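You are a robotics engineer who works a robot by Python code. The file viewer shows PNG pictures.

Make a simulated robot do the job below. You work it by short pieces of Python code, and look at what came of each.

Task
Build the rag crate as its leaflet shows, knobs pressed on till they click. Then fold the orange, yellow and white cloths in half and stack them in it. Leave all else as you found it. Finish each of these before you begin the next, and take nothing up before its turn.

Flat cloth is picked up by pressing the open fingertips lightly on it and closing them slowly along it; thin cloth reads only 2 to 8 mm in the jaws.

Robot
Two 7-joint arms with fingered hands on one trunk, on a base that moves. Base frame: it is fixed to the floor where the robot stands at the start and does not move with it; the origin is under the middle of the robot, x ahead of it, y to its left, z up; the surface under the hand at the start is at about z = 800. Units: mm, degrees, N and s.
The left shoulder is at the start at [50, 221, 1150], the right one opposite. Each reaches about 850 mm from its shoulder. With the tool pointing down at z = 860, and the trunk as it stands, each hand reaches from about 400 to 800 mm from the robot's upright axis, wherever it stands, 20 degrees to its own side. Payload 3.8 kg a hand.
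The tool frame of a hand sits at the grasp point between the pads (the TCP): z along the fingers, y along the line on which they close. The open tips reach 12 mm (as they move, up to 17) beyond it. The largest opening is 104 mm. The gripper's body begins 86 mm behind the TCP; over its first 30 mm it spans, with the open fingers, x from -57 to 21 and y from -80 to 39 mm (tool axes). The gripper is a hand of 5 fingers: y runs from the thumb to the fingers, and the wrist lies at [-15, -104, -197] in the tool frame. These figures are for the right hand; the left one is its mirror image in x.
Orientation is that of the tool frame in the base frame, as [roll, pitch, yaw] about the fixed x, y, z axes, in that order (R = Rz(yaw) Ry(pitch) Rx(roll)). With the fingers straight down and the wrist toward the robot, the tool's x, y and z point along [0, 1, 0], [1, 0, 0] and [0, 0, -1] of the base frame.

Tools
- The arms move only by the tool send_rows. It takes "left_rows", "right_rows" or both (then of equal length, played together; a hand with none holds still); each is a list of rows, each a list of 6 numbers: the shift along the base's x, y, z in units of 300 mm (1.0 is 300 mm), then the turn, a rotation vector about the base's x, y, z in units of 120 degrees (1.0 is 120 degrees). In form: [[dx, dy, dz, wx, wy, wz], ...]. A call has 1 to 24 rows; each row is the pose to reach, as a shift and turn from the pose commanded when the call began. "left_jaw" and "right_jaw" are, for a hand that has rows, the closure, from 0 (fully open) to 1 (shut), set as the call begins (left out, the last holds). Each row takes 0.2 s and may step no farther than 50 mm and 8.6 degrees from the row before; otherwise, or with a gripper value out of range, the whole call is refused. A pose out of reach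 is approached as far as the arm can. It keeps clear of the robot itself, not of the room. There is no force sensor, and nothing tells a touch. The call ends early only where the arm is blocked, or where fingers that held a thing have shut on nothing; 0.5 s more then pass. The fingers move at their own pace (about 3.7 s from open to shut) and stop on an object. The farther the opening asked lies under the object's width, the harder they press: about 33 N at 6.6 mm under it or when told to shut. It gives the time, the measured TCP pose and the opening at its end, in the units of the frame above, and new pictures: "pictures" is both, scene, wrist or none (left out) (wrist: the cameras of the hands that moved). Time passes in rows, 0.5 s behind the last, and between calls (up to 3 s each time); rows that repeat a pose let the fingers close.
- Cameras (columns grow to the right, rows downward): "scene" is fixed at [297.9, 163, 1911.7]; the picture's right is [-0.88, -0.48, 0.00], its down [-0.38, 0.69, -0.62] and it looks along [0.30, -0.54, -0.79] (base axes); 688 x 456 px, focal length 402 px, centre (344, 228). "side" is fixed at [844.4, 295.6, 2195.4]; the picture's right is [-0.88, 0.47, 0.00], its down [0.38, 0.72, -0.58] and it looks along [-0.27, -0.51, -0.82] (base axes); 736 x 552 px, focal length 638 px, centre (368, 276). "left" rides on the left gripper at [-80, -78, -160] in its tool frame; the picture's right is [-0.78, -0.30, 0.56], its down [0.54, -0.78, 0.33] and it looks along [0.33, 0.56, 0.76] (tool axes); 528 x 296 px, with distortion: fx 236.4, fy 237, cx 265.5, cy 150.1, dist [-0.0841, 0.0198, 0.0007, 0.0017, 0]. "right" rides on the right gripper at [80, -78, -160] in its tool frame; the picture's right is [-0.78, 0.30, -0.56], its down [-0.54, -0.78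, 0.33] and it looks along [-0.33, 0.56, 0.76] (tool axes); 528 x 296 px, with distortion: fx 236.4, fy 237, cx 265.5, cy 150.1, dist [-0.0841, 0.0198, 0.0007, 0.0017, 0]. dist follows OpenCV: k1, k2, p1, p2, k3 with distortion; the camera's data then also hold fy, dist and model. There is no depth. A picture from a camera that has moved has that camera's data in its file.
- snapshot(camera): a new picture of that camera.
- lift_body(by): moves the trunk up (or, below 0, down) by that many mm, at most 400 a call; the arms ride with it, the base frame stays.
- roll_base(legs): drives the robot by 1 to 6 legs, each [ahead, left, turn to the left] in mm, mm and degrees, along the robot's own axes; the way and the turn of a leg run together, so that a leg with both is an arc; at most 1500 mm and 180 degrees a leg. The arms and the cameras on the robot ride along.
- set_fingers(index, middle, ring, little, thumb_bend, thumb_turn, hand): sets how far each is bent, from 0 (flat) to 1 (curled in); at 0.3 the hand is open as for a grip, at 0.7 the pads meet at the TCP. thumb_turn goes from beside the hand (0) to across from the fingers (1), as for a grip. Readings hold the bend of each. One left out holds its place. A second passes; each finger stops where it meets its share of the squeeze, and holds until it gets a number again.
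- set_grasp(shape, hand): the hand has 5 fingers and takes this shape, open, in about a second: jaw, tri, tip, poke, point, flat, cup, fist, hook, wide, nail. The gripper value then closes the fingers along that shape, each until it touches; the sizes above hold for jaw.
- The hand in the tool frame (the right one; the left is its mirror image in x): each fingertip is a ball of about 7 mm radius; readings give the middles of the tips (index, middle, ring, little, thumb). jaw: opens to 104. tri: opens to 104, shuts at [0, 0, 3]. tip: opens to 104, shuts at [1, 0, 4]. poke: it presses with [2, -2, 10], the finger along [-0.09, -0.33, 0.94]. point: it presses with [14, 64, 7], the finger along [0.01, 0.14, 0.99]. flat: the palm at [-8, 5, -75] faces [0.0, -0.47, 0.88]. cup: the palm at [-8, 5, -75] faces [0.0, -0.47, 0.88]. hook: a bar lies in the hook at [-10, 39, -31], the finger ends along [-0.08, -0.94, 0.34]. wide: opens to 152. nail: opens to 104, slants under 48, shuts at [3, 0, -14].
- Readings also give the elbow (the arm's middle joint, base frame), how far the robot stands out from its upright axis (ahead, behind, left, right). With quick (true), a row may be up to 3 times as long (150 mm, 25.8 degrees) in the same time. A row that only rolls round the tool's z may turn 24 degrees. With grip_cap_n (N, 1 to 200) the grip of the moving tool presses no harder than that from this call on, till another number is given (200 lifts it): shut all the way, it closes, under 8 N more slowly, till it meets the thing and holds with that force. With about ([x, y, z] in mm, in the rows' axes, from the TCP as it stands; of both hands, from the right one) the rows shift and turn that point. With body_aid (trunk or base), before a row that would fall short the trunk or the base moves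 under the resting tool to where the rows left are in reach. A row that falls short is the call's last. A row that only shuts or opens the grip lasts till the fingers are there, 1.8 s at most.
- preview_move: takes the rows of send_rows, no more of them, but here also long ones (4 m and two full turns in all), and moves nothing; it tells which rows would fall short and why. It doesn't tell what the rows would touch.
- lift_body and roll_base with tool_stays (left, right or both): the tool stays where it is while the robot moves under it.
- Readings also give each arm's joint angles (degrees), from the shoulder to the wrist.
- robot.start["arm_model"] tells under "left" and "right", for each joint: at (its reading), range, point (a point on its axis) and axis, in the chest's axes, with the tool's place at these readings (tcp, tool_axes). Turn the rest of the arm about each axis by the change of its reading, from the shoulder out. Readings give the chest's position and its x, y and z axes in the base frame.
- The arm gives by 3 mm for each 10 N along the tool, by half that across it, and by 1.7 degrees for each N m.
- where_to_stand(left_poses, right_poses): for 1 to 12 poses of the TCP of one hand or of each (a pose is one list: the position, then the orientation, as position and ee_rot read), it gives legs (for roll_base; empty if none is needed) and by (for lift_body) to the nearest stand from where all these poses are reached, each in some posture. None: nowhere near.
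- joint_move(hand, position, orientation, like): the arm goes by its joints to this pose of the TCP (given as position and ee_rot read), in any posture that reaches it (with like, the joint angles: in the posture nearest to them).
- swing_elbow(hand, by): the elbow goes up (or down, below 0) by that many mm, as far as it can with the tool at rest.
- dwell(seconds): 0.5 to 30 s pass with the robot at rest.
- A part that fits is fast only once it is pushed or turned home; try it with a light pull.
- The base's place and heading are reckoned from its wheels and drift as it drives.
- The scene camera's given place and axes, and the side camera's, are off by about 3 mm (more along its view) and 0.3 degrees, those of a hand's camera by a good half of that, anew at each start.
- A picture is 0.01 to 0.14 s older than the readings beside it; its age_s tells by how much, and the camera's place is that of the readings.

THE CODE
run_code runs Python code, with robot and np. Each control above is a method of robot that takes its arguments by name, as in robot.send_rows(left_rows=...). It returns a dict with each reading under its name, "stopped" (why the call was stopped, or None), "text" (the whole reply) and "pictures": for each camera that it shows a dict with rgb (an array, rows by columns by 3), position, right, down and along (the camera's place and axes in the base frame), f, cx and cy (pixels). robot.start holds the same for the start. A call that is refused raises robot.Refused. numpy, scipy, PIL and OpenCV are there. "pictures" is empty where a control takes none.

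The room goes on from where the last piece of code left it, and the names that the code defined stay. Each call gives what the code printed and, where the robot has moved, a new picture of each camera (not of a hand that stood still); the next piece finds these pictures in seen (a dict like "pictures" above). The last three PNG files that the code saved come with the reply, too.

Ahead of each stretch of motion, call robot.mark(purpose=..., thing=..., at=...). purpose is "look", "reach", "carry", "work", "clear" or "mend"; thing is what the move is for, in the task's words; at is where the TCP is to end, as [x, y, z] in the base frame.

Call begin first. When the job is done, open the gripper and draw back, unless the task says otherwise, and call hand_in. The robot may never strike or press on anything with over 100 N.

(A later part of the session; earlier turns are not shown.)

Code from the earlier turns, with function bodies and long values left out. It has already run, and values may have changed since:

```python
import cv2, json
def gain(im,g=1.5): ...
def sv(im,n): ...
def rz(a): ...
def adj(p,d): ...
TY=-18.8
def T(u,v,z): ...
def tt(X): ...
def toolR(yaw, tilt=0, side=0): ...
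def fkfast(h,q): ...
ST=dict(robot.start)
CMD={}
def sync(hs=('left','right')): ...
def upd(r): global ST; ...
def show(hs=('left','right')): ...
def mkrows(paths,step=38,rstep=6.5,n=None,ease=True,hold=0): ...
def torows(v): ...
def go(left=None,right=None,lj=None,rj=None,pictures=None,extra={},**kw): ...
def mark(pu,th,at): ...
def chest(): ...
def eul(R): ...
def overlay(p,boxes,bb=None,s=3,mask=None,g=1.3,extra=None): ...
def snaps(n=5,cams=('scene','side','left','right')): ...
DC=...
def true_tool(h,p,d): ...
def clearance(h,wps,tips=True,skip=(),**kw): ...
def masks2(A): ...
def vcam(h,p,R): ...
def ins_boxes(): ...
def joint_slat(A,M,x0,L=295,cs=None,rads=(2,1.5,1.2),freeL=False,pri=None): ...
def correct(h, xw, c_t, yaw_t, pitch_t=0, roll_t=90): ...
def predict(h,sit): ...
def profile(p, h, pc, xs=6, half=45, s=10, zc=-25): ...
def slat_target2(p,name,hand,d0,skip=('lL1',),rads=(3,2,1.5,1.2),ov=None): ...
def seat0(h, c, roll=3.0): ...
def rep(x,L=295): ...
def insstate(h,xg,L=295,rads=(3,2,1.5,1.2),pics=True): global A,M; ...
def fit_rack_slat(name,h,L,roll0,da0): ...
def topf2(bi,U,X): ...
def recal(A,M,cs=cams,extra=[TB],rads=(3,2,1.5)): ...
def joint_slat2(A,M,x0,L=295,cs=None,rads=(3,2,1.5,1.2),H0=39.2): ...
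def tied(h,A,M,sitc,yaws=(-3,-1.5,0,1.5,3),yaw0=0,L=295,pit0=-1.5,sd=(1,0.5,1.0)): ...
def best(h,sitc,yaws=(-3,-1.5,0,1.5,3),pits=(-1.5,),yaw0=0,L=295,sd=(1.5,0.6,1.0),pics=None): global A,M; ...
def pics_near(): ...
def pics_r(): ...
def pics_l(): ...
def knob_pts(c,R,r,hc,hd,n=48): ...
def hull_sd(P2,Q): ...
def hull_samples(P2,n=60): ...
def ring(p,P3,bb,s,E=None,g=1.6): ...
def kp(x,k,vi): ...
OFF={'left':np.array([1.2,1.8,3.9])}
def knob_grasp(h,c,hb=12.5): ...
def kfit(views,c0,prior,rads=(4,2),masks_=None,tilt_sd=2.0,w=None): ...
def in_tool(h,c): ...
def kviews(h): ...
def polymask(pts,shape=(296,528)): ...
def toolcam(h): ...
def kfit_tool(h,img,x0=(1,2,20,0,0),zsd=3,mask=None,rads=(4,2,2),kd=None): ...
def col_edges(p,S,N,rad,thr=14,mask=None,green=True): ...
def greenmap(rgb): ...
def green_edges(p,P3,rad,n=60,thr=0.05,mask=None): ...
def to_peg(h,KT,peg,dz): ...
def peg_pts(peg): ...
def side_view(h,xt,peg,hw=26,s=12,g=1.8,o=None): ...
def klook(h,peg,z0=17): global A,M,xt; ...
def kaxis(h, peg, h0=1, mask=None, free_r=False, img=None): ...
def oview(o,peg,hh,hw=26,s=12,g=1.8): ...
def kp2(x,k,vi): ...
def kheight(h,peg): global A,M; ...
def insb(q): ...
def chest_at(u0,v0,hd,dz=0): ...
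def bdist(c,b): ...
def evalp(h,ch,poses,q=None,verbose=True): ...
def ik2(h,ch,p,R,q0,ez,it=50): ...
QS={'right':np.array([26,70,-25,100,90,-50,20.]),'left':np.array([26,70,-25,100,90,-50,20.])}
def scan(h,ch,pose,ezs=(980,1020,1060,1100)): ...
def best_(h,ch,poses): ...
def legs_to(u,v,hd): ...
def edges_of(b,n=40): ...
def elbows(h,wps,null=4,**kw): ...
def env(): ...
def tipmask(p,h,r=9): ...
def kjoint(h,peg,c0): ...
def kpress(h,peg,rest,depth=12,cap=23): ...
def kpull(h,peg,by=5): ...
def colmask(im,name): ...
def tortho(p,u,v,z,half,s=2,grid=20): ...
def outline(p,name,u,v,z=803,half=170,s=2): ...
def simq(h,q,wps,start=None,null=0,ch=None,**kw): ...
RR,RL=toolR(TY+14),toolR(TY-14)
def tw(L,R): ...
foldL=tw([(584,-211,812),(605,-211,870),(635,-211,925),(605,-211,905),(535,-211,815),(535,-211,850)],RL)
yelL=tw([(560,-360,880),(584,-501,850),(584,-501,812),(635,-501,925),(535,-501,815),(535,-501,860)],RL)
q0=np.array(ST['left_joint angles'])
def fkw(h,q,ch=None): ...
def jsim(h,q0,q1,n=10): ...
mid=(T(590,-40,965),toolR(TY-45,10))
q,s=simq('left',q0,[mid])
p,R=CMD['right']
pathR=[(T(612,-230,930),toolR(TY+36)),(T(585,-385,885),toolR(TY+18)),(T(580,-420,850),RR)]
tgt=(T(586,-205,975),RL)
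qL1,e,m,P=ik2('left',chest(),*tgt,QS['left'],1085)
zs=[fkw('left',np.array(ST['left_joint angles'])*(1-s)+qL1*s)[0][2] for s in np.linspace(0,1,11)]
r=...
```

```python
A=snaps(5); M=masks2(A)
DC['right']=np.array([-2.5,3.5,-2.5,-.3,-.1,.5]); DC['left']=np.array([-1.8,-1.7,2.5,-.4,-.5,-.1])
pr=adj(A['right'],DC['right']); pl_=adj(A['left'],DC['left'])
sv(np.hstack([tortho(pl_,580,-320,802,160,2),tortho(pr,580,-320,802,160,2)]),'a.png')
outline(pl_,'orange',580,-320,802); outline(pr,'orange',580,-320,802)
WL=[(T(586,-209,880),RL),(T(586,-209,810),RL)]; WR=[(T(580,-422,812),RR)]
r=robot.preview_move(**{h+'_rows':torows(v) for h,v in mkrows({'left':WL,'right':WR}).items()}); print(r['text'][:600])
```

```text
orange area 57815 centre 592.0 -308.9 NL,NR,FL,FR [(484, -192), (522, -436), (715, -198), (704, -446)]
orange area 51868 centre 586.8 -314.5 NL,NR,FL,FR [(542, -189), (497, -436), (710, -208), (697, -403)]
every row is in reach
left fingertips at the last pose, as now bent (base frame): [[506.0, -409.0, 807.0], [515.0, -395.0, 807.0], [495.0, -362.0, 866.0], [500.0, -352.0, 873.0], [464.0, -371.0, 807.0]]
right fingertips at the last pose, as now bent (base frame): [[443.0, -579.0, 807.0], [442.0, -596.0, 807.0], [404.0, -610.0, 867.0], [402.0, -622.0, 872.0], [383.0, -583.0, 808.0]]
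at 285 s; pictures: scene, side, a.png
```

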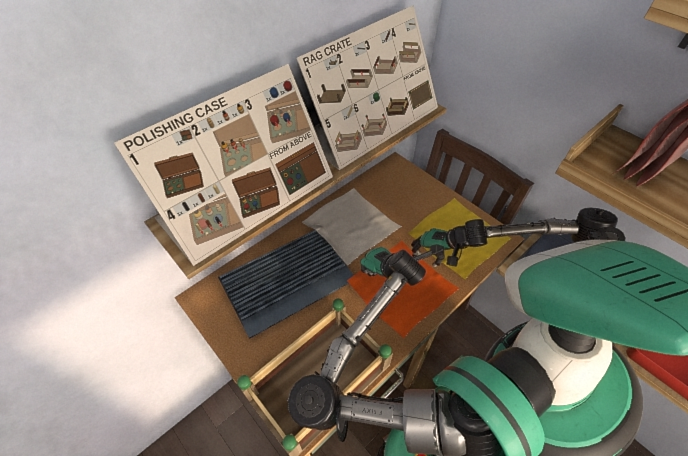

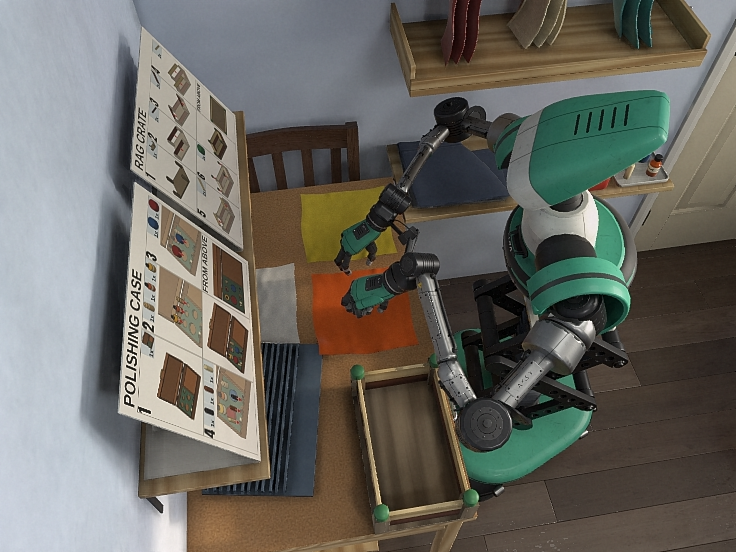

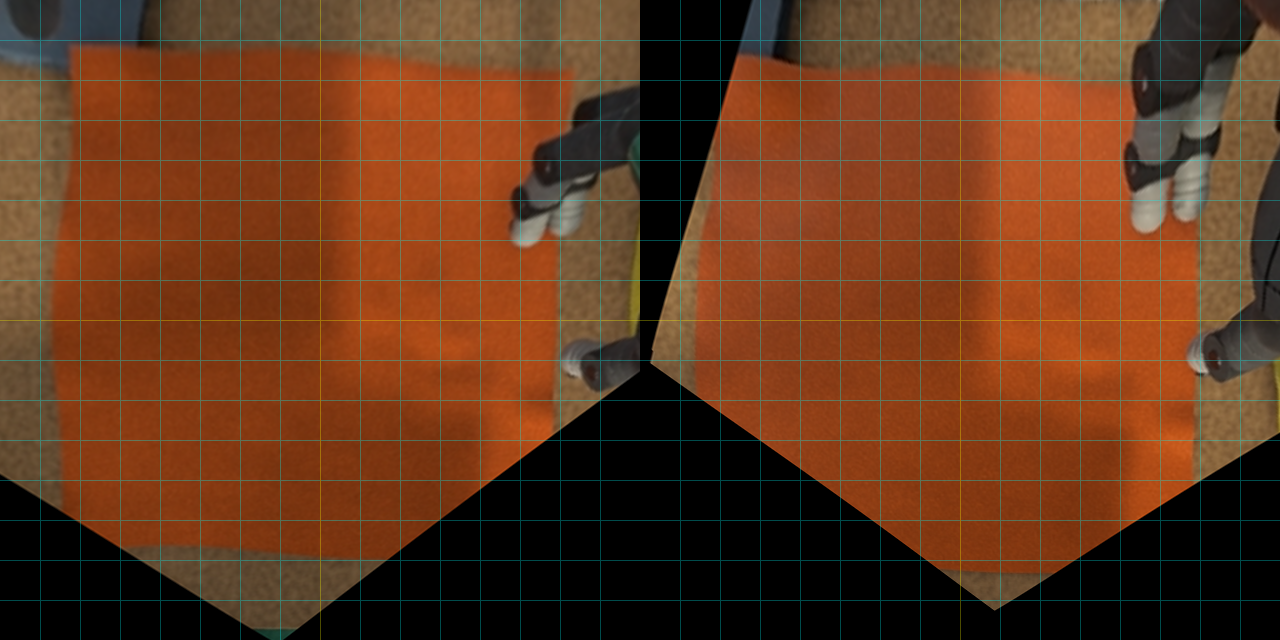

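```python
mark('reach','orange cloth',T(591,-206,811))
go(left=[(T(590,-206,880),RL),(T(591.5,-207,818),RL)],right=[(T(580,-420.5,823),RR)],lj=1-45/104,extra=dict(grip_cap_n=20)); show()
A=snaps(5); M=masks2(A)
def tips_true(h):
    tp,tR=true_tool(h,A[h],DC[h]); return [tp+tR@(np.array(f_)+OFF[h]) for f_ in np.array(ST[h+'_fingertips'])[[0,1,4]]]
def cview(u,v,z=802,half=160,s=2,cs=('left','right'),grid=20,g=1.2):
    ims=[]; hx,hy=(half,half) if np.isscalar(half) else half
    for c in cs:
        im=gain(tortho(adj(A[c],DC[c]),u,v,z,half,s,grid),g).copy()
        for h in('left','right'):
            for t in tips_true(h):
                a=tt(t); cv2.circle(im,(int((v+hy-a[1])*s),int((u+hx-a[0])*s)),int(7*s),(255,0,255),1)
        ims.append(im)
    return np.hstack(ims)
sv(cview(580,-320),'a.png'); print([np.round(tt(t),1) for h in('left','right') for t in tips_true(h)])
```

```text
left pos [ 493.7 -386.2  818.2] tab [ 591.8 -206.5  818.2] rot [179.9, 0.2, 56.8] w 41.0 q [60.0, 49.2, -75.1, 123.5, 28.1, -74.9, 67.7] elb [ 399.1  149.7 1024.2] cmd-meas [-0.5 -0.4 -0.2]
right pos [ 413.9 -584.5  822.3] tab [ 580.2 -419.9  822.3] rot [179.7, 0.0, 85.3] w 42.8 q [56.9, 55.7, -68.7, 121.4, 37.8, -62.3, 47.1] elb [ 269.9 -712.1 1033.9] cmd-meas [-0.4 -0.5  0.7]
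t 286.0 base [43.1, -273.3, -25.8] chest [51.3, -276.6, 1154.3] [0.8921, -0.4299, -0.1389] [-227.0, 229.0]
[array([ 618.5, -226.4,  818.6]), array([ 624. , -209.3,  818.5]), array([ 564.1, -202. ,  816.1]), array([ 602.8, -403.1,  817.3]), array([ 607.7, -418.1,  817.2]), array([ 547.5, -425.3,  817.9])]
at 286 s; pictures: scene, right, left, side, a.png
```

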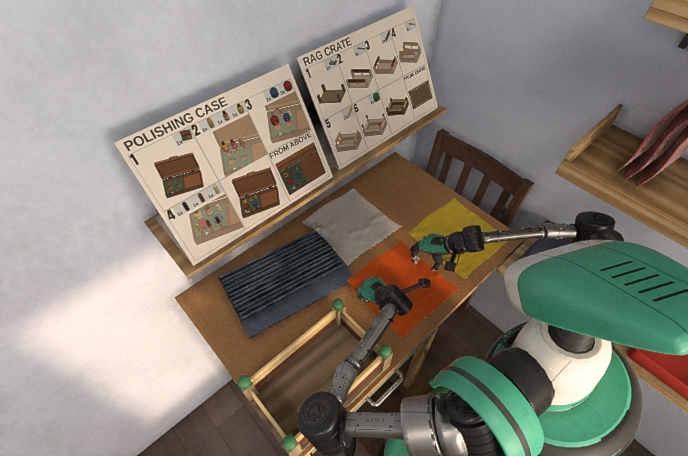

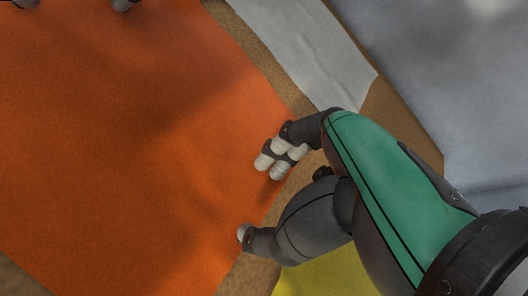

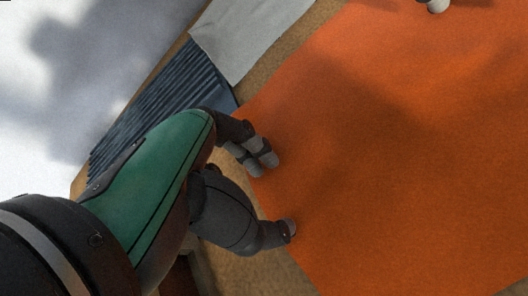

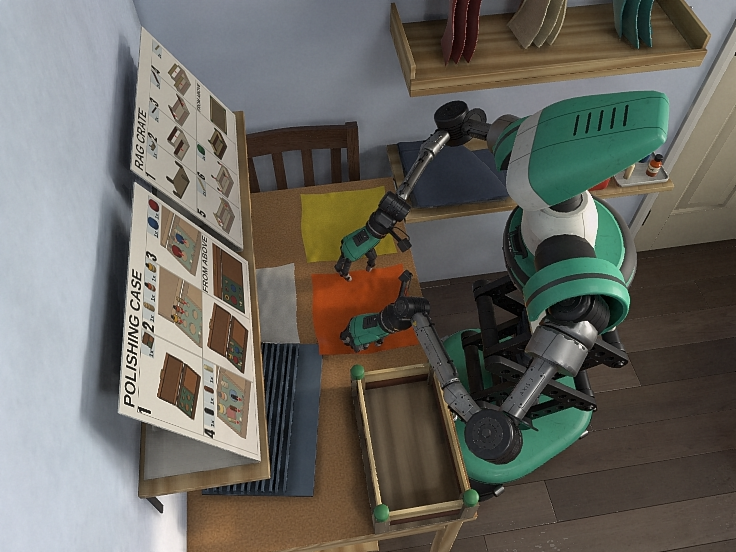

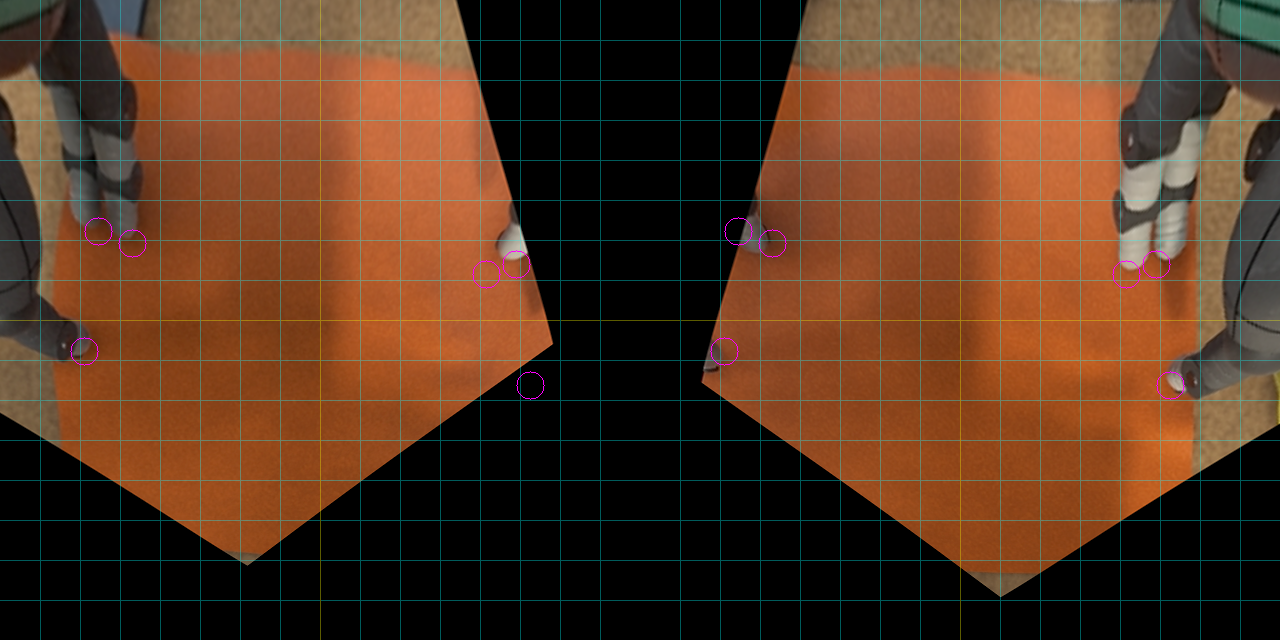

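```python
pL=CMD['left'][0]+T(-2,0,-10); pR=CMD['right'][0]+T(-1,0,-10)
go(left=[(pL,RL)],right=[(pR,RR)],n=2,ease=False); show(); print(ST['left_fingertips'],ST['right_fingertips'])
```

```text
left pos [ 492.1 -386.4  810.8] tab [ 590.4 -207.2  810.8] rot [179.9, 0.2, 56.9] w 41.8 q [59.3, 49.0, -75.5, 123.0, 26.9, -74.4, 68.1] elb [ 397.3  149.  1021. ] cmd-meas [-0.8  0.5 -2.8]
right pos [ 412.2 -584.3  812.8] tab [ 578.5 -420.3  812.8] rot [179.7, 0.0, 85.2] w 42.8 q [57.5, 56.0, -71.0, 120.9, 36.6, -60.9, 48.3] elb [ 269.8 -712.1 1035.1] cmd-meas [ 0.4 -0.4  0.2]
t 286.8 base [43.1, -273.3, -25.8] chest [50.9, -276.5, 1154.2] [0.8922, -0.4299, -0.1386] [-227.0, 229.0]
[[-9.3, 28.9, 3.3], [8.7, 30.0, 3.3], [25.3, -7.3, -55.5], [36.4, -8.1, -61.6], [-0.3, -29.7, 3.1]] [[8.2, 29.1, 3.7], [-7.5, 30.1, 3.9], [-24.7, -6.2, -55.2], [-37.1, -8.4, -61.6], [0.7, -30.0, 2.7]]
at 287 s; pictures: scene, right, left, side
```

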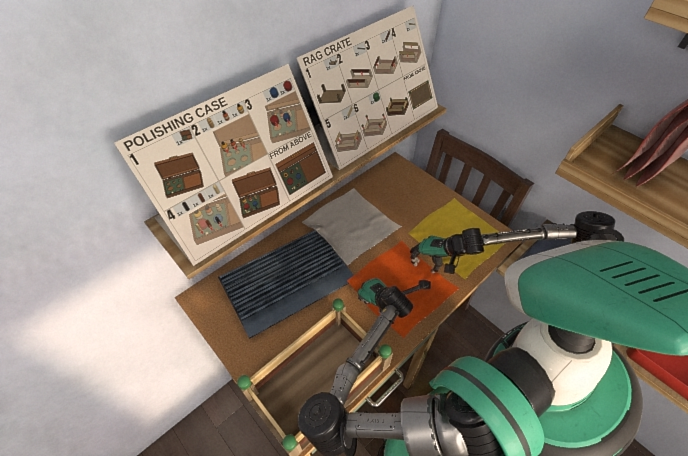

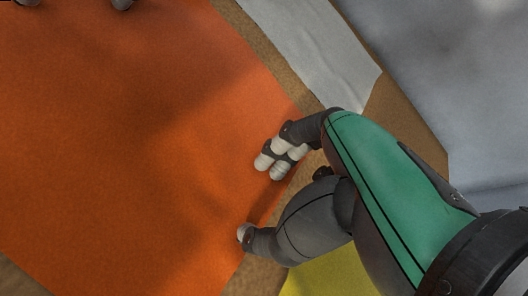

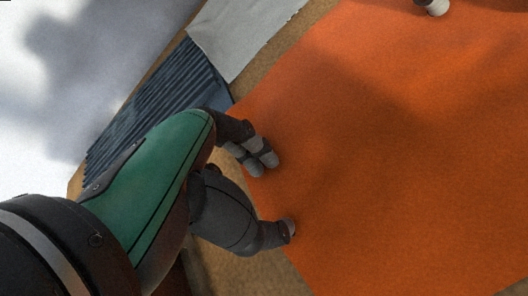

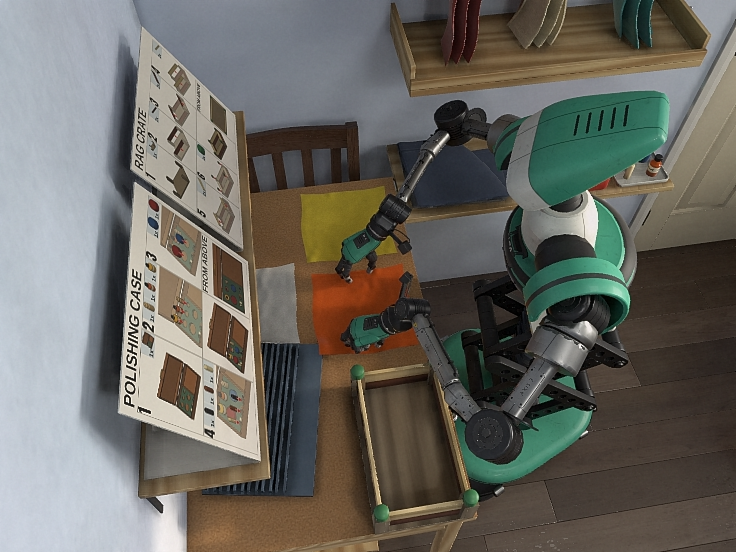

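```python
pL=pL+[0,0,.6]; pR=pR+[0,0,-2.0]
go(left=[(pL,RL)],right=[(pR,RR)],n=1,ease=False); show()
mark('work','orange cloth',pL)
go(left=[(pL,RL)],right=[(pR,RR)],n=1,hold=8,ease=False,lj=1,rj=1,extra=dict(grip_cap_n=20)); show(); print(ST['left_fingertips'],ST['right_fingertips'])
A=snaps(4)
def hands(bbL=(170,90,400,296),bbR=(130,90,360,296),s=2.7,g=1.6): return np.hstack([overlay(A['left'],[],bbL,s,g=g),overlay(A['right'],[],bbR,s,g=g)])
sv(hands(),'a.png')
```

```text
left pos [ 492.1 -386.   810.7] tab [ 590.2 -206.8  810.7] rot [179.8, 0.2, 56.8] w 45.6 q [59.2, 49.1, -75.5, 123.1, 26.9, -74.3, 68.1] elb [ 397.3  149.  1021. ] cmd-meas [-0.8  0.1 -2.1]
right pos [ 412.1 -584.3  810.5] tab [ 578.4 -420.3  810.5] rot [179.7, 0.1, 85.3] w 44.8 q [57.2, 55.9, -71.0, 120.8, 36.3, -60.6, 48.4] elb [ 269.7 -712.3 1033.9] cmd-meas [ 0.5 -0.4  0.5]
t 288.2 base [43.1, -273.4, -25.8] chest [51.0, -276.5, 1154.1] [0.8921, -0.4299, -0.1387] [-227.0, 229.0]
left pos [ 492.2 -386.   810.1] tab [ 590.3 -206.8  810.1] rot [179.8, 0.1, 56.9] w 0.0 q [59.2, 49.1, -75.6, 123.0, 26.7, -74.2, 68.2] elb [ 397.3  149.  1021. ] cmd-meas [-0.9  0.1 -1.5]
right pos [ 412.  -584.7  810.9] tab [ 578.4 -420.7  810.9] rot [179.8, 0.0, 85.3] w 0.0 q [57.3, 56.0, -71.0, 120.8, 36.5, -60.6, 48.3] elb [ 269.7 -712.3 1033.9] cmd-meas [0.6 0.  0.1]
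t 292.2 base [43.1, -273.4, -25.8] chest [51.0, -276.6, 1154.1] [0.8921, -0.4299, -0.1388] [-227.0, 229.0]
[[-8.5, -3.1, 2.3], [9.2, -3.0, 3.2], [24.9, -4.9, -64.9], [36.8, -5.5, -70.9], [-2.1, -14.5, 2.0]] [[10.8, -0.8, 2.8], [-9.9, -4.8, 2.0], [-25.0, -4.0, -65.8], [-37.5, -4.8, -70.6], [1.7, -10.5, 2.8]]
at 292 s; pictures: scene, right, left, side, a.png
```

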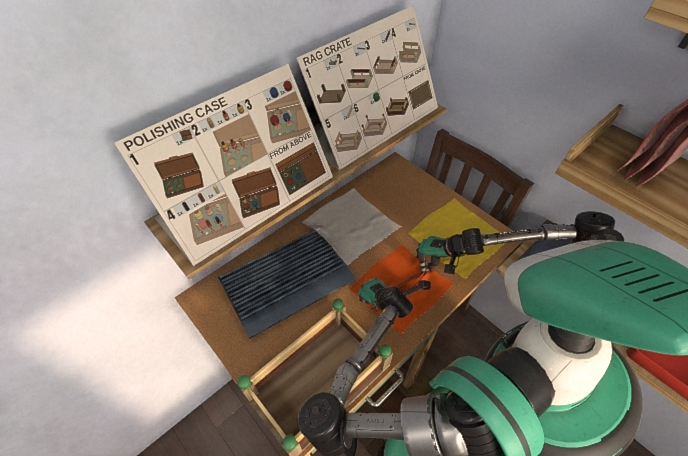

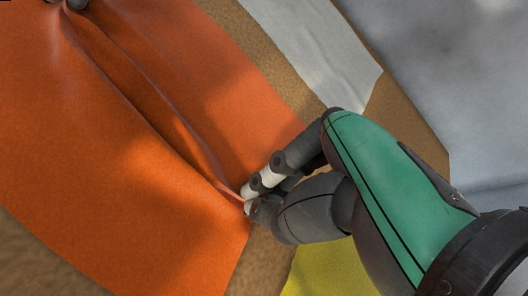

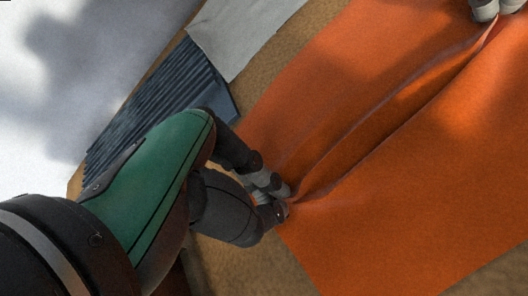

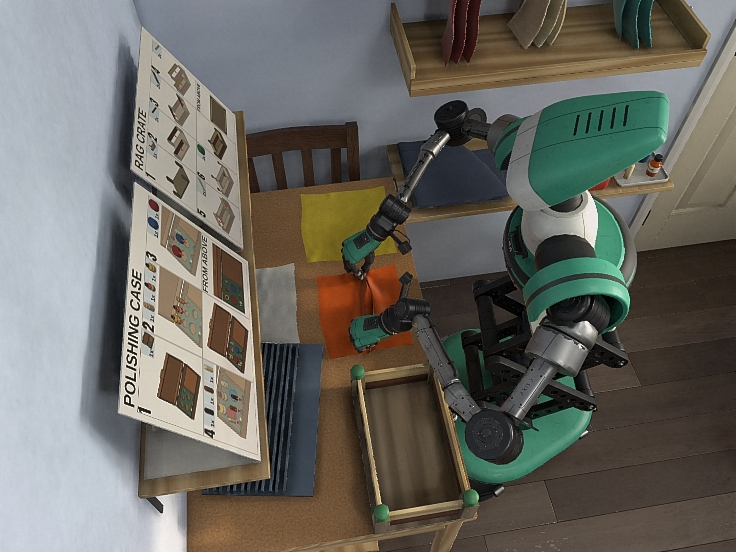

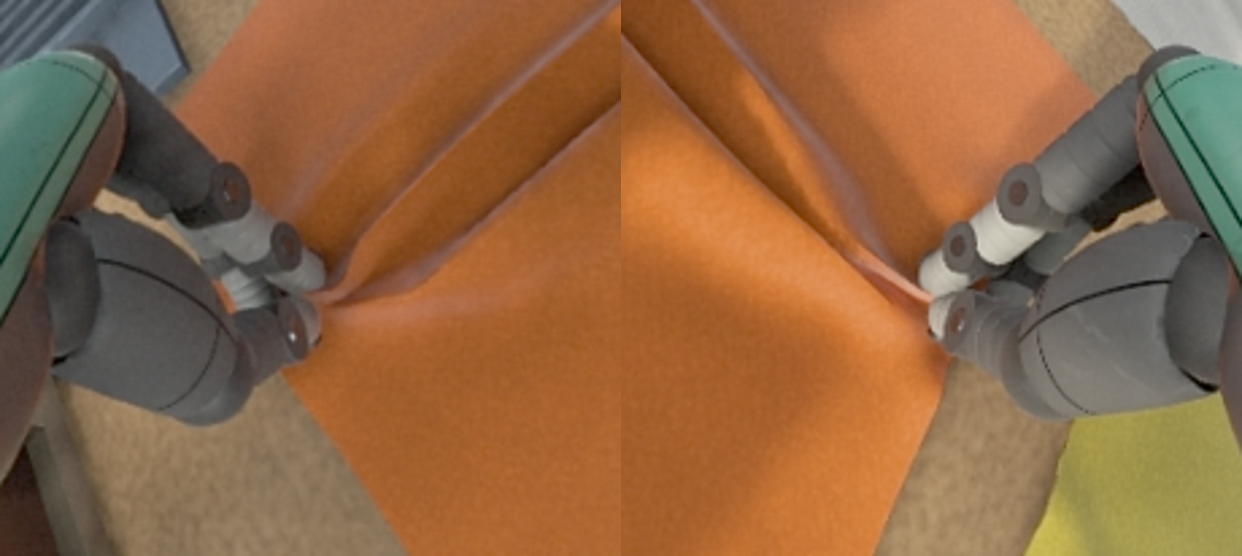

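```python
A=snaps(4); sv(cview(580,-320),'a.png'); sv(cview(580,-320,cs=('side','scene')),'b.png')
```

```text
at 292 s; pictures: a.png, b.png
```

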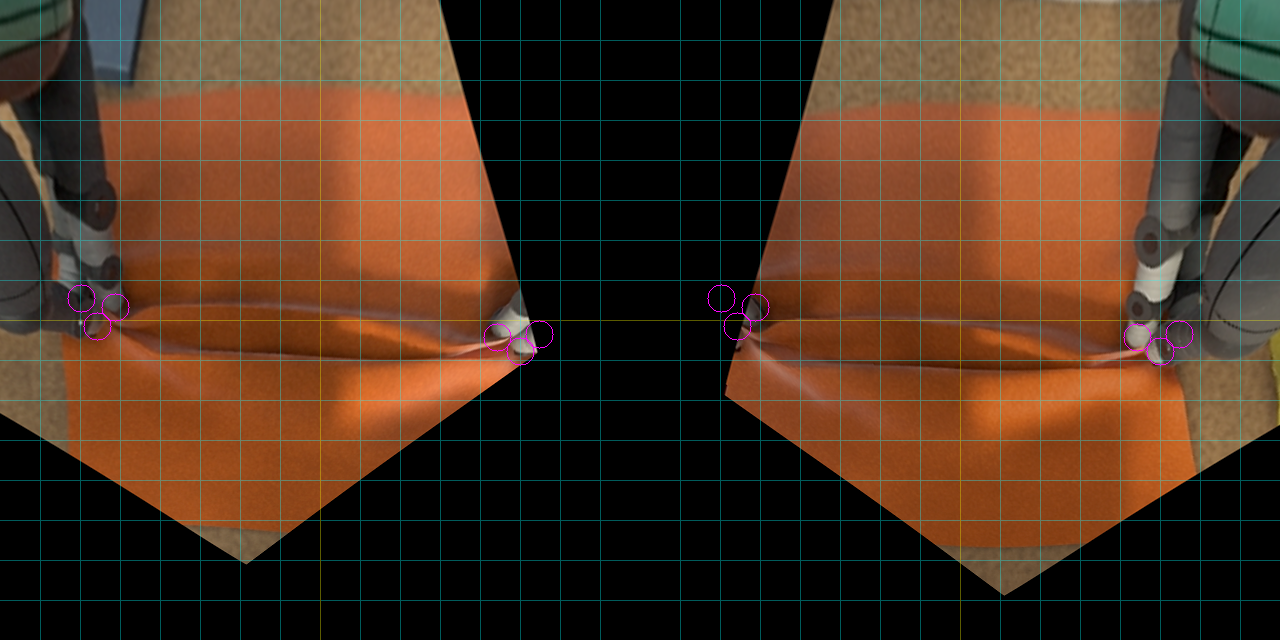

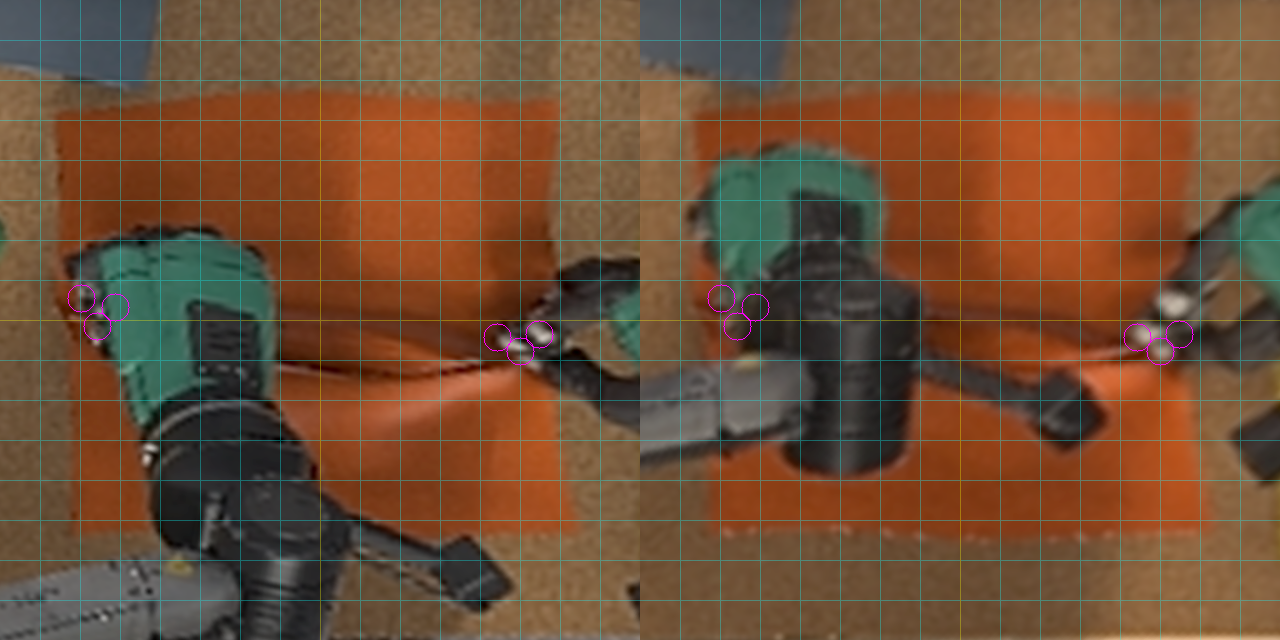

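```python
mark('mend','orange cloth',pR+T(5,0,0))
go(right=[(pR+T(0,0,4),RR),(pR+T(4,0,14),RR)],n=3,ease=False,rj=1-26/104); show(['right']); print(ST['right_fingertips'])
A=snaps(4); sv(cview(580,-380,half=(135,100),s=3,cs=('right','side')),'a.png'); sv(hands(),'b.png')
```

```text
right pos [ 416.2 -585.   823.9] tab [ 582.5 -419.7  823.9] rot [179.8, 0.0, 85.3] w 27.6 q [58.6, 55.7, -70.0, 121.1, 38.3, -62.1, 47.5] elb [ 273.1 -712.1 1036.9] cmd-meas [ 0.2 -0.9  1.1]
t 293.4 base [43.1, -273.4, -25.8] chest [51.2, -276.7, 1154.1] [0.8921, -0.4299, -0.139] [-227.0, 229.0]
[[8.8, 20.2, 3.6], [-9.8, 20.0, 4.0], [-25.3, -6.8, -54.5], [-37.4, -7.4, -63.2], [-0.1, -20.5, 2.6]]
at 293 s; pictures: scene, right, side, a.png, b.png
```

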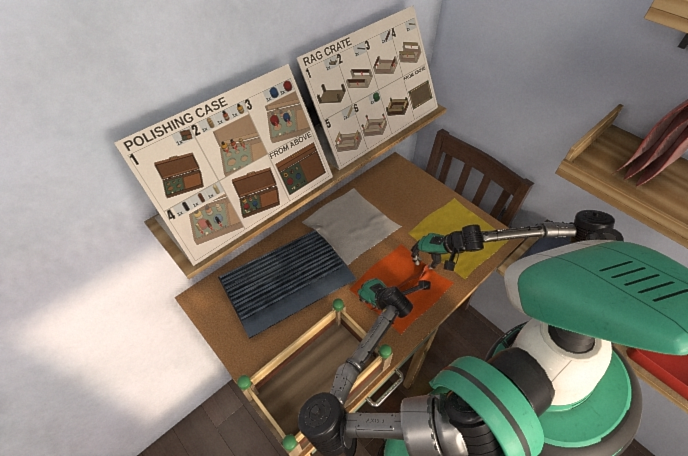

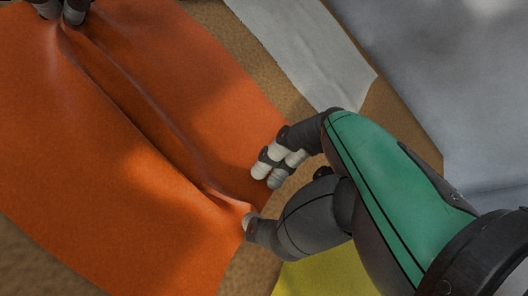

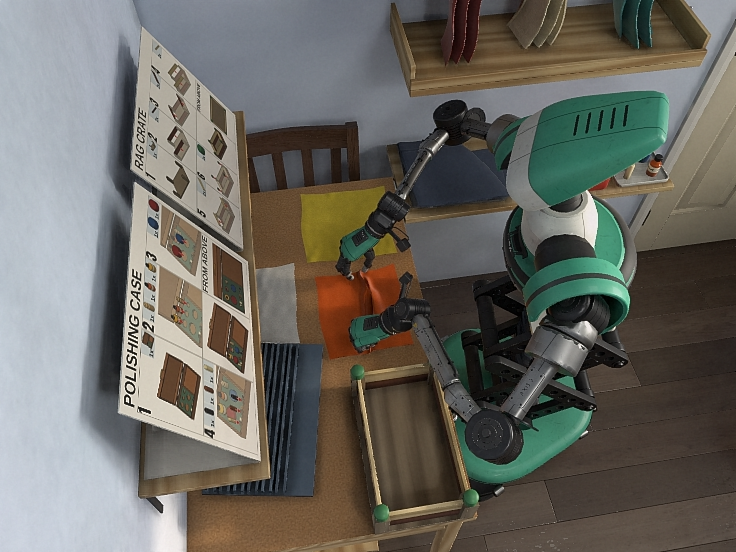

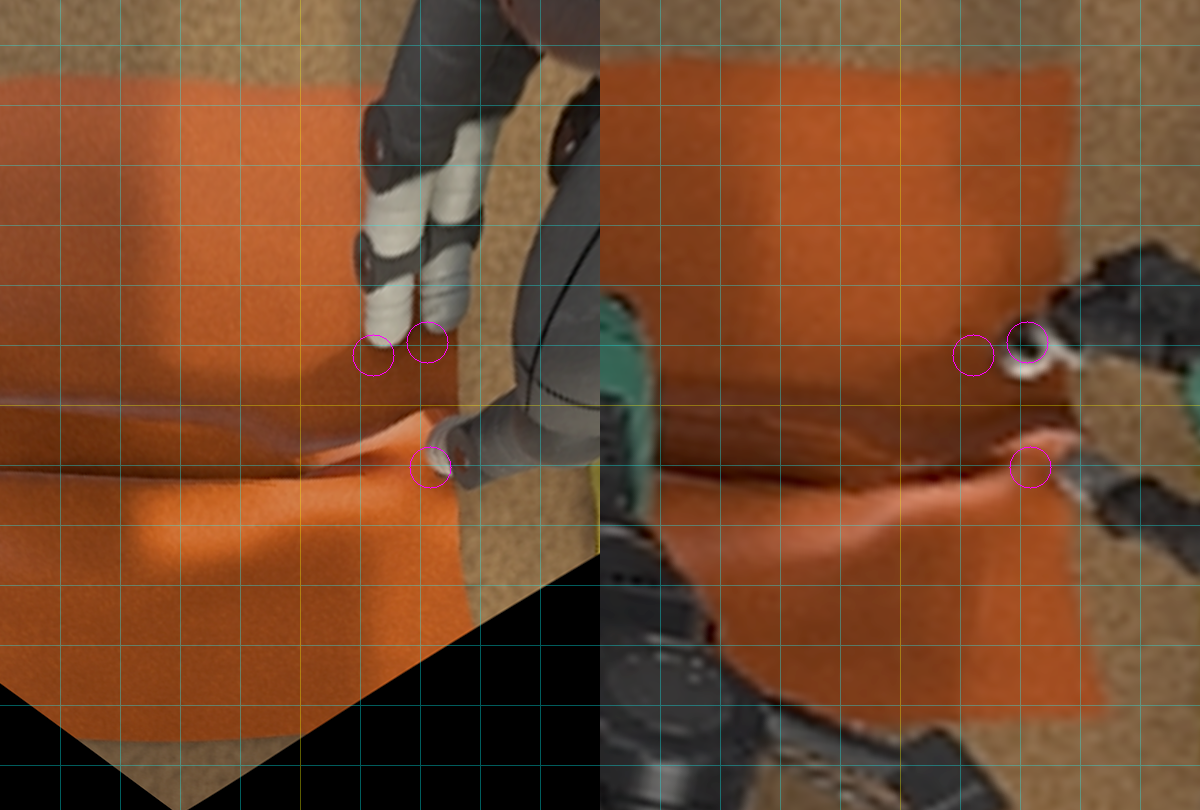

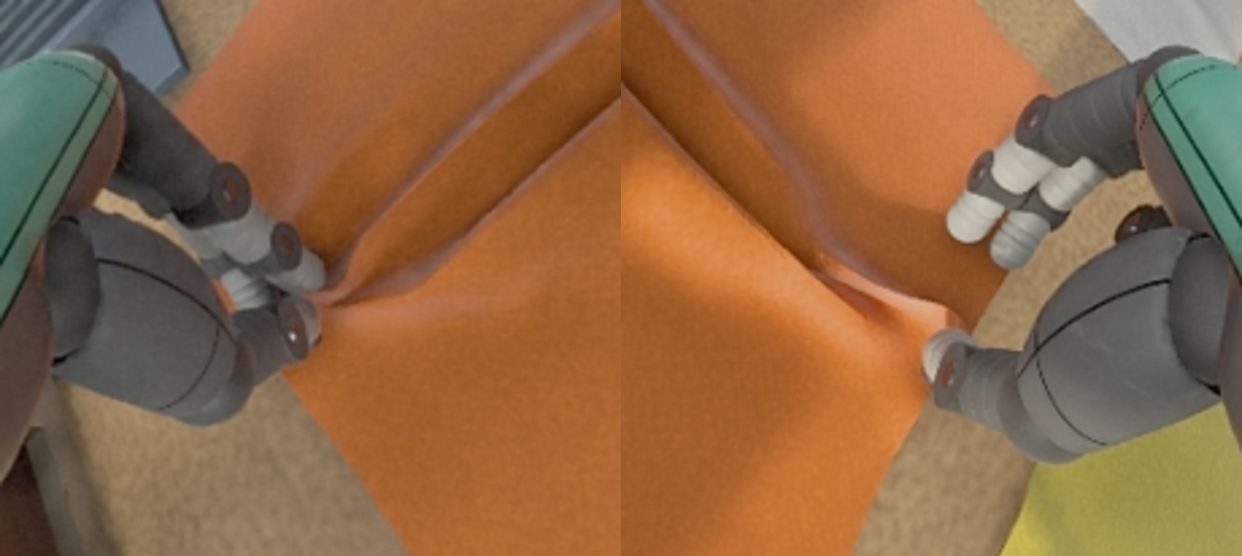

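```python
pR=np.r_[CMD['right'][0][:2],808.3]
go(right=[(pR,RR)],n=2,ease=False); show(['right']); print(ST['right_fingertips'])
go(right=[(pR,RR)],n=1,hold=3,ease=False,rj=1,extra=dict(grip_cap_n=20)); show(['right']); print(ST['right_fingertips'])
A=snaps(4); sv(cview(580,-320,cs=('side','scene')),'a.png'); sv(hands(),'b.png')
```

```text
right pos [ 416.6 -585.   810.3] tab [ 582.9 -419.5  810.3] rot [179.7, 0.0, 85.3] w 27.8 q [57.2, 55.2, -70.6, 119.7, 36.6, -60.5, 47.7] elb [ 272.2 -710.  1031.9] cmd-meas [-0.2 -0.9 -2. ]
t 294.3 base [43.1, -273.4, -25.8] chest [50.3, -276.3, 1154.0] [0.8922, -0.43, -0.1381] [-227.0, 229.0]
[[8.8, 20.2, 3.6], [-9.8, 20.0, 4.0], [-25.3, -6.8, -54.5], [-36.6, -7.9, -61.9], [-0.1, -20.5, 2.6]]
right pos [ 416.9 -584.5  809.8] tab [ 583.  -419.   809.8] rot [179.6, 0.0, 85.3] w 0.0 q [57.1, 55.1, -70.7, 119.8, 36.4, -60.5, 47.7] elb [ 272.1 -709.1 1031.9] cmd-meas [-0.5 -1.4 -1.5]
t 297.0 base [43.1, -273.4, -25.8] chest [50.6, -276.4, 1153.9] [0.8922, -0.43, -0.1385] [-227.0, 229.0]
[[7.8, -2.0, 2.7], [-8.6, -0.9, 3.3], [-23.4, -5.7, -63.8], [-36.6, -6.9, -69.8], [-1.7, -11.7, 1.8]]
at 297 s; pictures: scene, right, side, a.png, b.png
```

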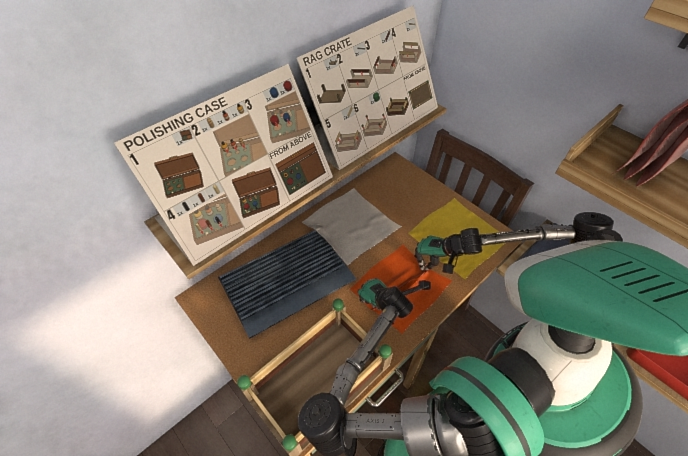

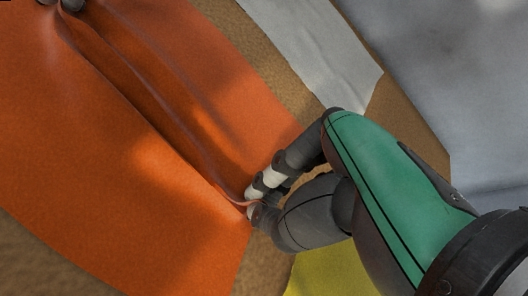

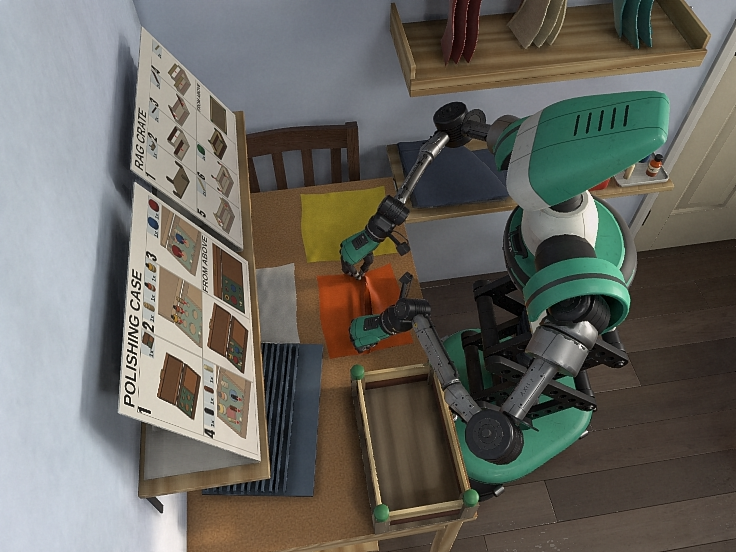

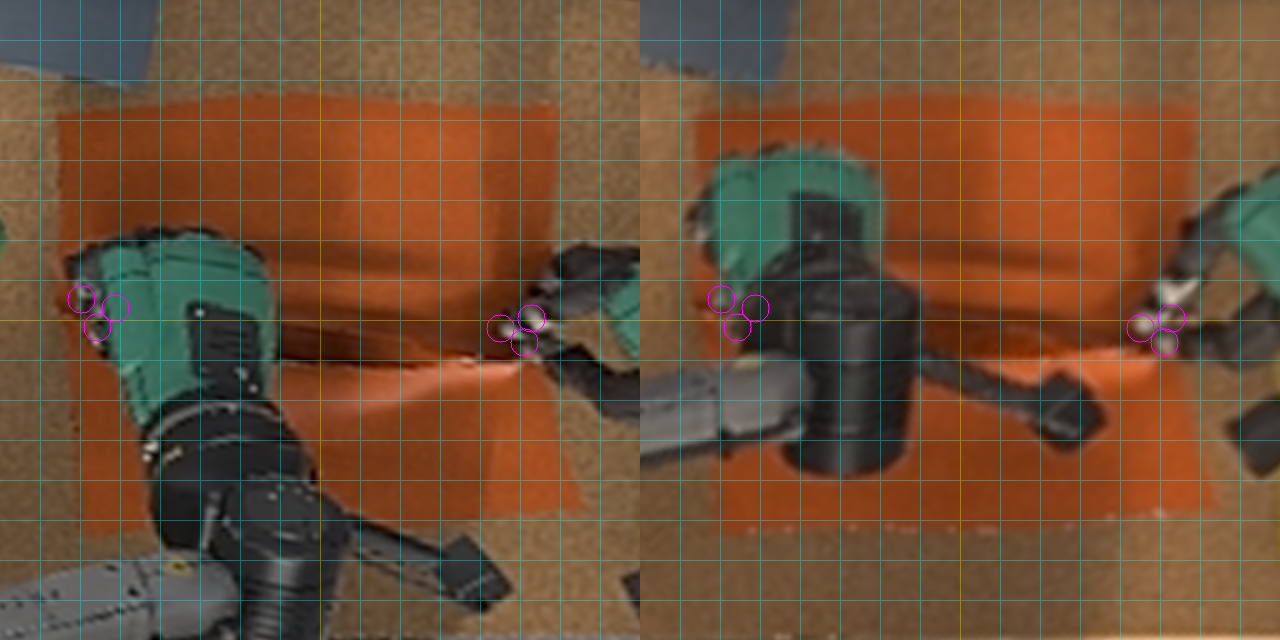

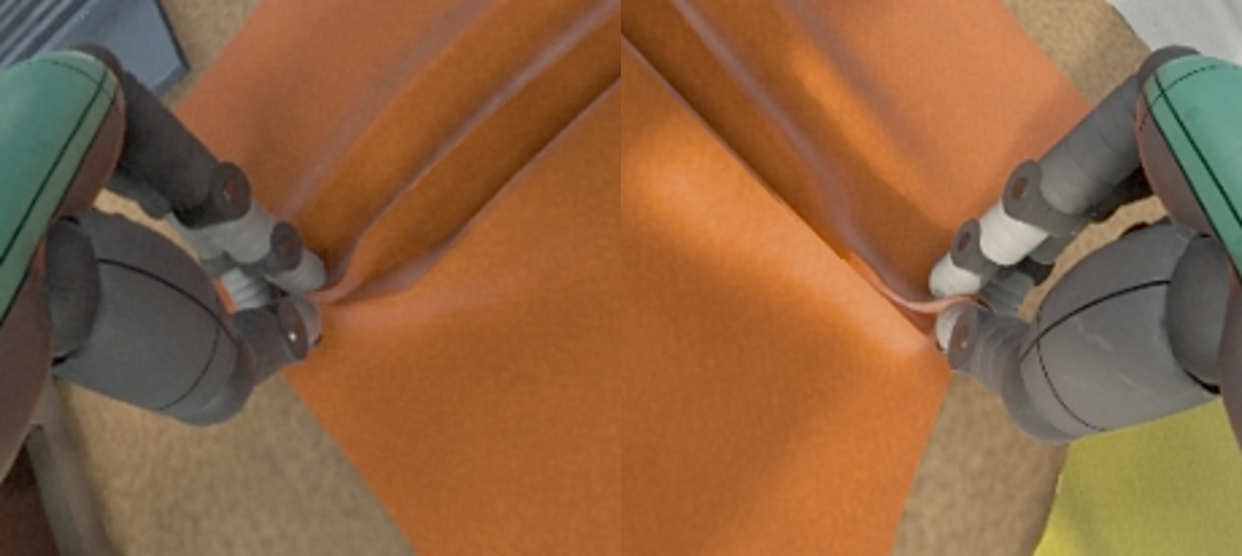

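```python
pL0,pR0=CMD['left'][0].copy(),CMD['right'][0].copy()
def both(ds,**kw):
    return go(left=[(pL0+T(*d),RL) for d in ds],right=[(pR0+T(*d),RR) for d in ds],**kw)
mark('work','orange cloth',pL0+T(45,0,120))
both([(3,0,15),(15,0,55)],n=4,ease=False); show(); print(ST['left_fingertips'],ST['right_fingertips'])
A=snaps(3); sv(np.hstack([overlay(A[c],[],None,1.3,g=1.5) for c in('left','right')]),'a.png')
```

```text
left pos [ 506.4 -390.8  863.6] tab [ 605.3 -206.8  863.6] rot [179.9, 0.2, 56.9] w 0.0 q [65.0, 49.1, -71.8, 124.1, 35.2, -78.5, 65.1] elb [ 409.5  147.8 1041. ] cmd-meas [-0.9  0.   0. ]
right pos [ 430.7 -589.6  862. ] tab [ 597.7 -419.3  862. ] rot [179.8, 0.0, 85.2] w 0.0 q [62.3, 54.4, -66.9, 120.4, 44.0, -66.1, 44.8] elb [ 284.6 -709.  1046. ] cmd-meas [-0.1 -1.2  1.3]
t 298.2 base [43.1, -273.4, -25.8] chest [51.3, -276.6, 1154.4] [0.8921, -0.43, -0.1388] [-227.0, 229.0]
[[-8.5, -3.1, 2.3], [9.2, -3.0, 3.2], [24.9, -4.9, -64.9], [36.8, -5.5, -70.9], [-2.1, -14.5, 2.0]] [[7.8, -2.0, 2.7], [-8.6, -0.9, 3.3], [-26.3, -3.9, -66.0], [-36.9, -6.1, -71.4], [-1.7, -11.7, 1.8]]
at 298 s; pictures: scene, right, left, side, a.png
```

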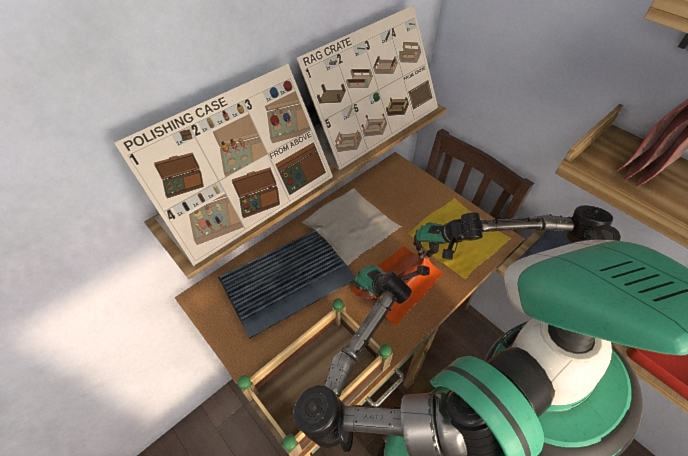

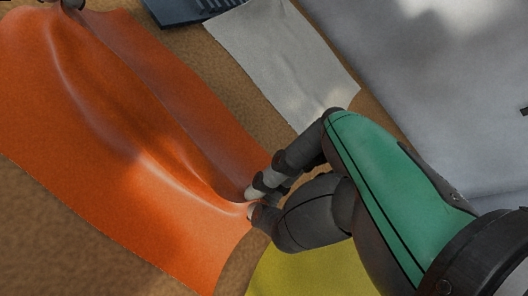

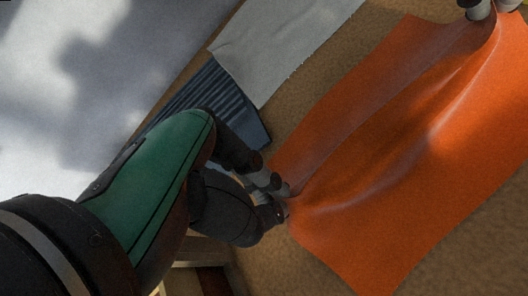

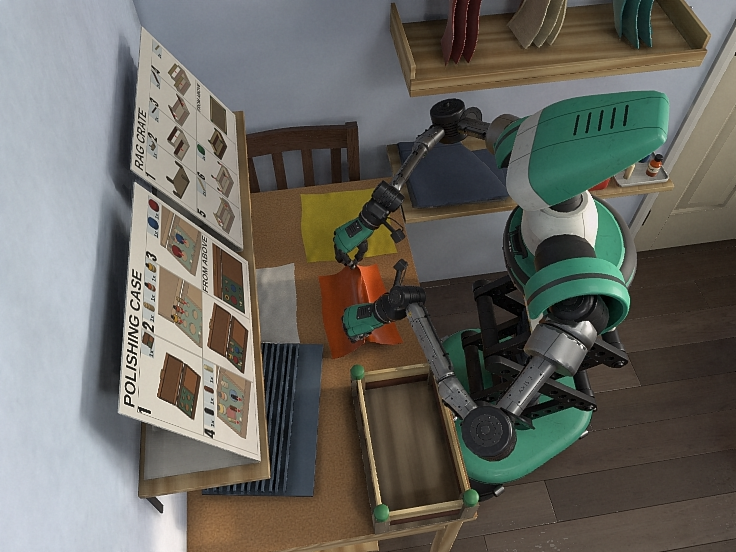

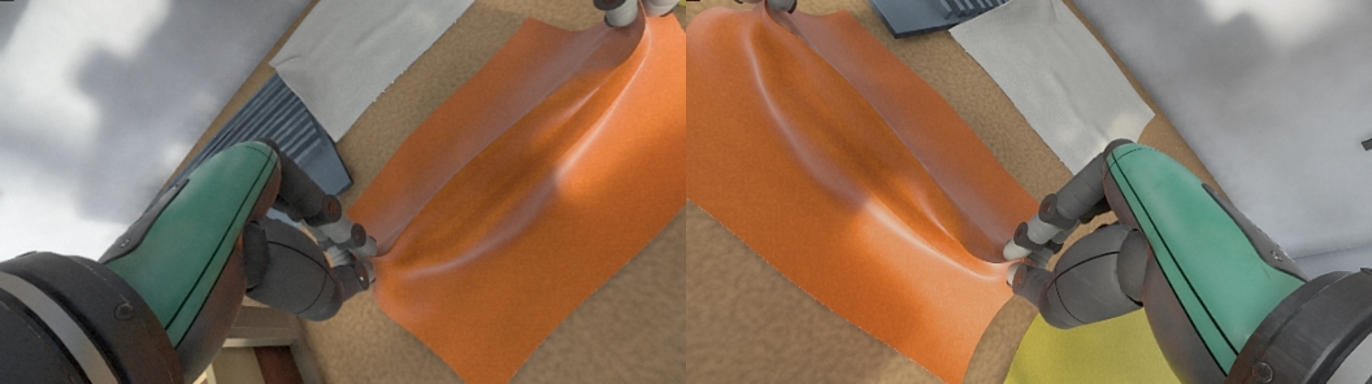

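```python
def both(ds,sep=0,**kw):
    return go(left=[(pL0+T(*d)+T(0,sep,0),RL) for d in ds],right=[(pR0+T(*d)-T(0,sep,0),RR) for d in ds],**kw)
both([(32,0,95),(45,0,135)],sep=3,n=5,ease=False); show()
A=snaps(3); sv(np.hstack([overlay(A[c],[],None,1.3,g=1.5) for c in('left','right')]),'a.png')
sv(np.hstack([overlay(A['side'],[],(290,220,420,370),4.5,g=1.3),overlay(A['scene'],[],(330,190,480,340),4.5,g=1.3)]),'b.png')
```

```text
left pos [ 535.2 -397.9  943.8] tab [ 634.9 -204.2  943.8] rot [179.9, 0.1, 56.9] w 0.0 q [74.2, 47.5, -65.8, 120.8, 47.2, -84.2, 59.2] elb [ 429.8  140.  1071.7] cmd-meas [-0.3  0.3 -0.2]
right pos [ 457.9 -602.   942.3] tab [ 627.5 -422.3  942.3] rot [179.7, -0.2, 85.2] w 0.0 q [72.5, 51.2, -62.9, 116.3, 55.2, -73.4, 40.0] elb [ 312.6 -701.7 1072.8] cmd-meas [ 0.1 -1.3  1. ]
t 299.7 base [43.1, -273.4, -25.8] chest [51.4, -276.8, 1153.7] [0.892, -0.4299, -0.1395] [-227.0, 229.0]
at 301 s; pictures: scene, right, left, side, a.png, b.png
```

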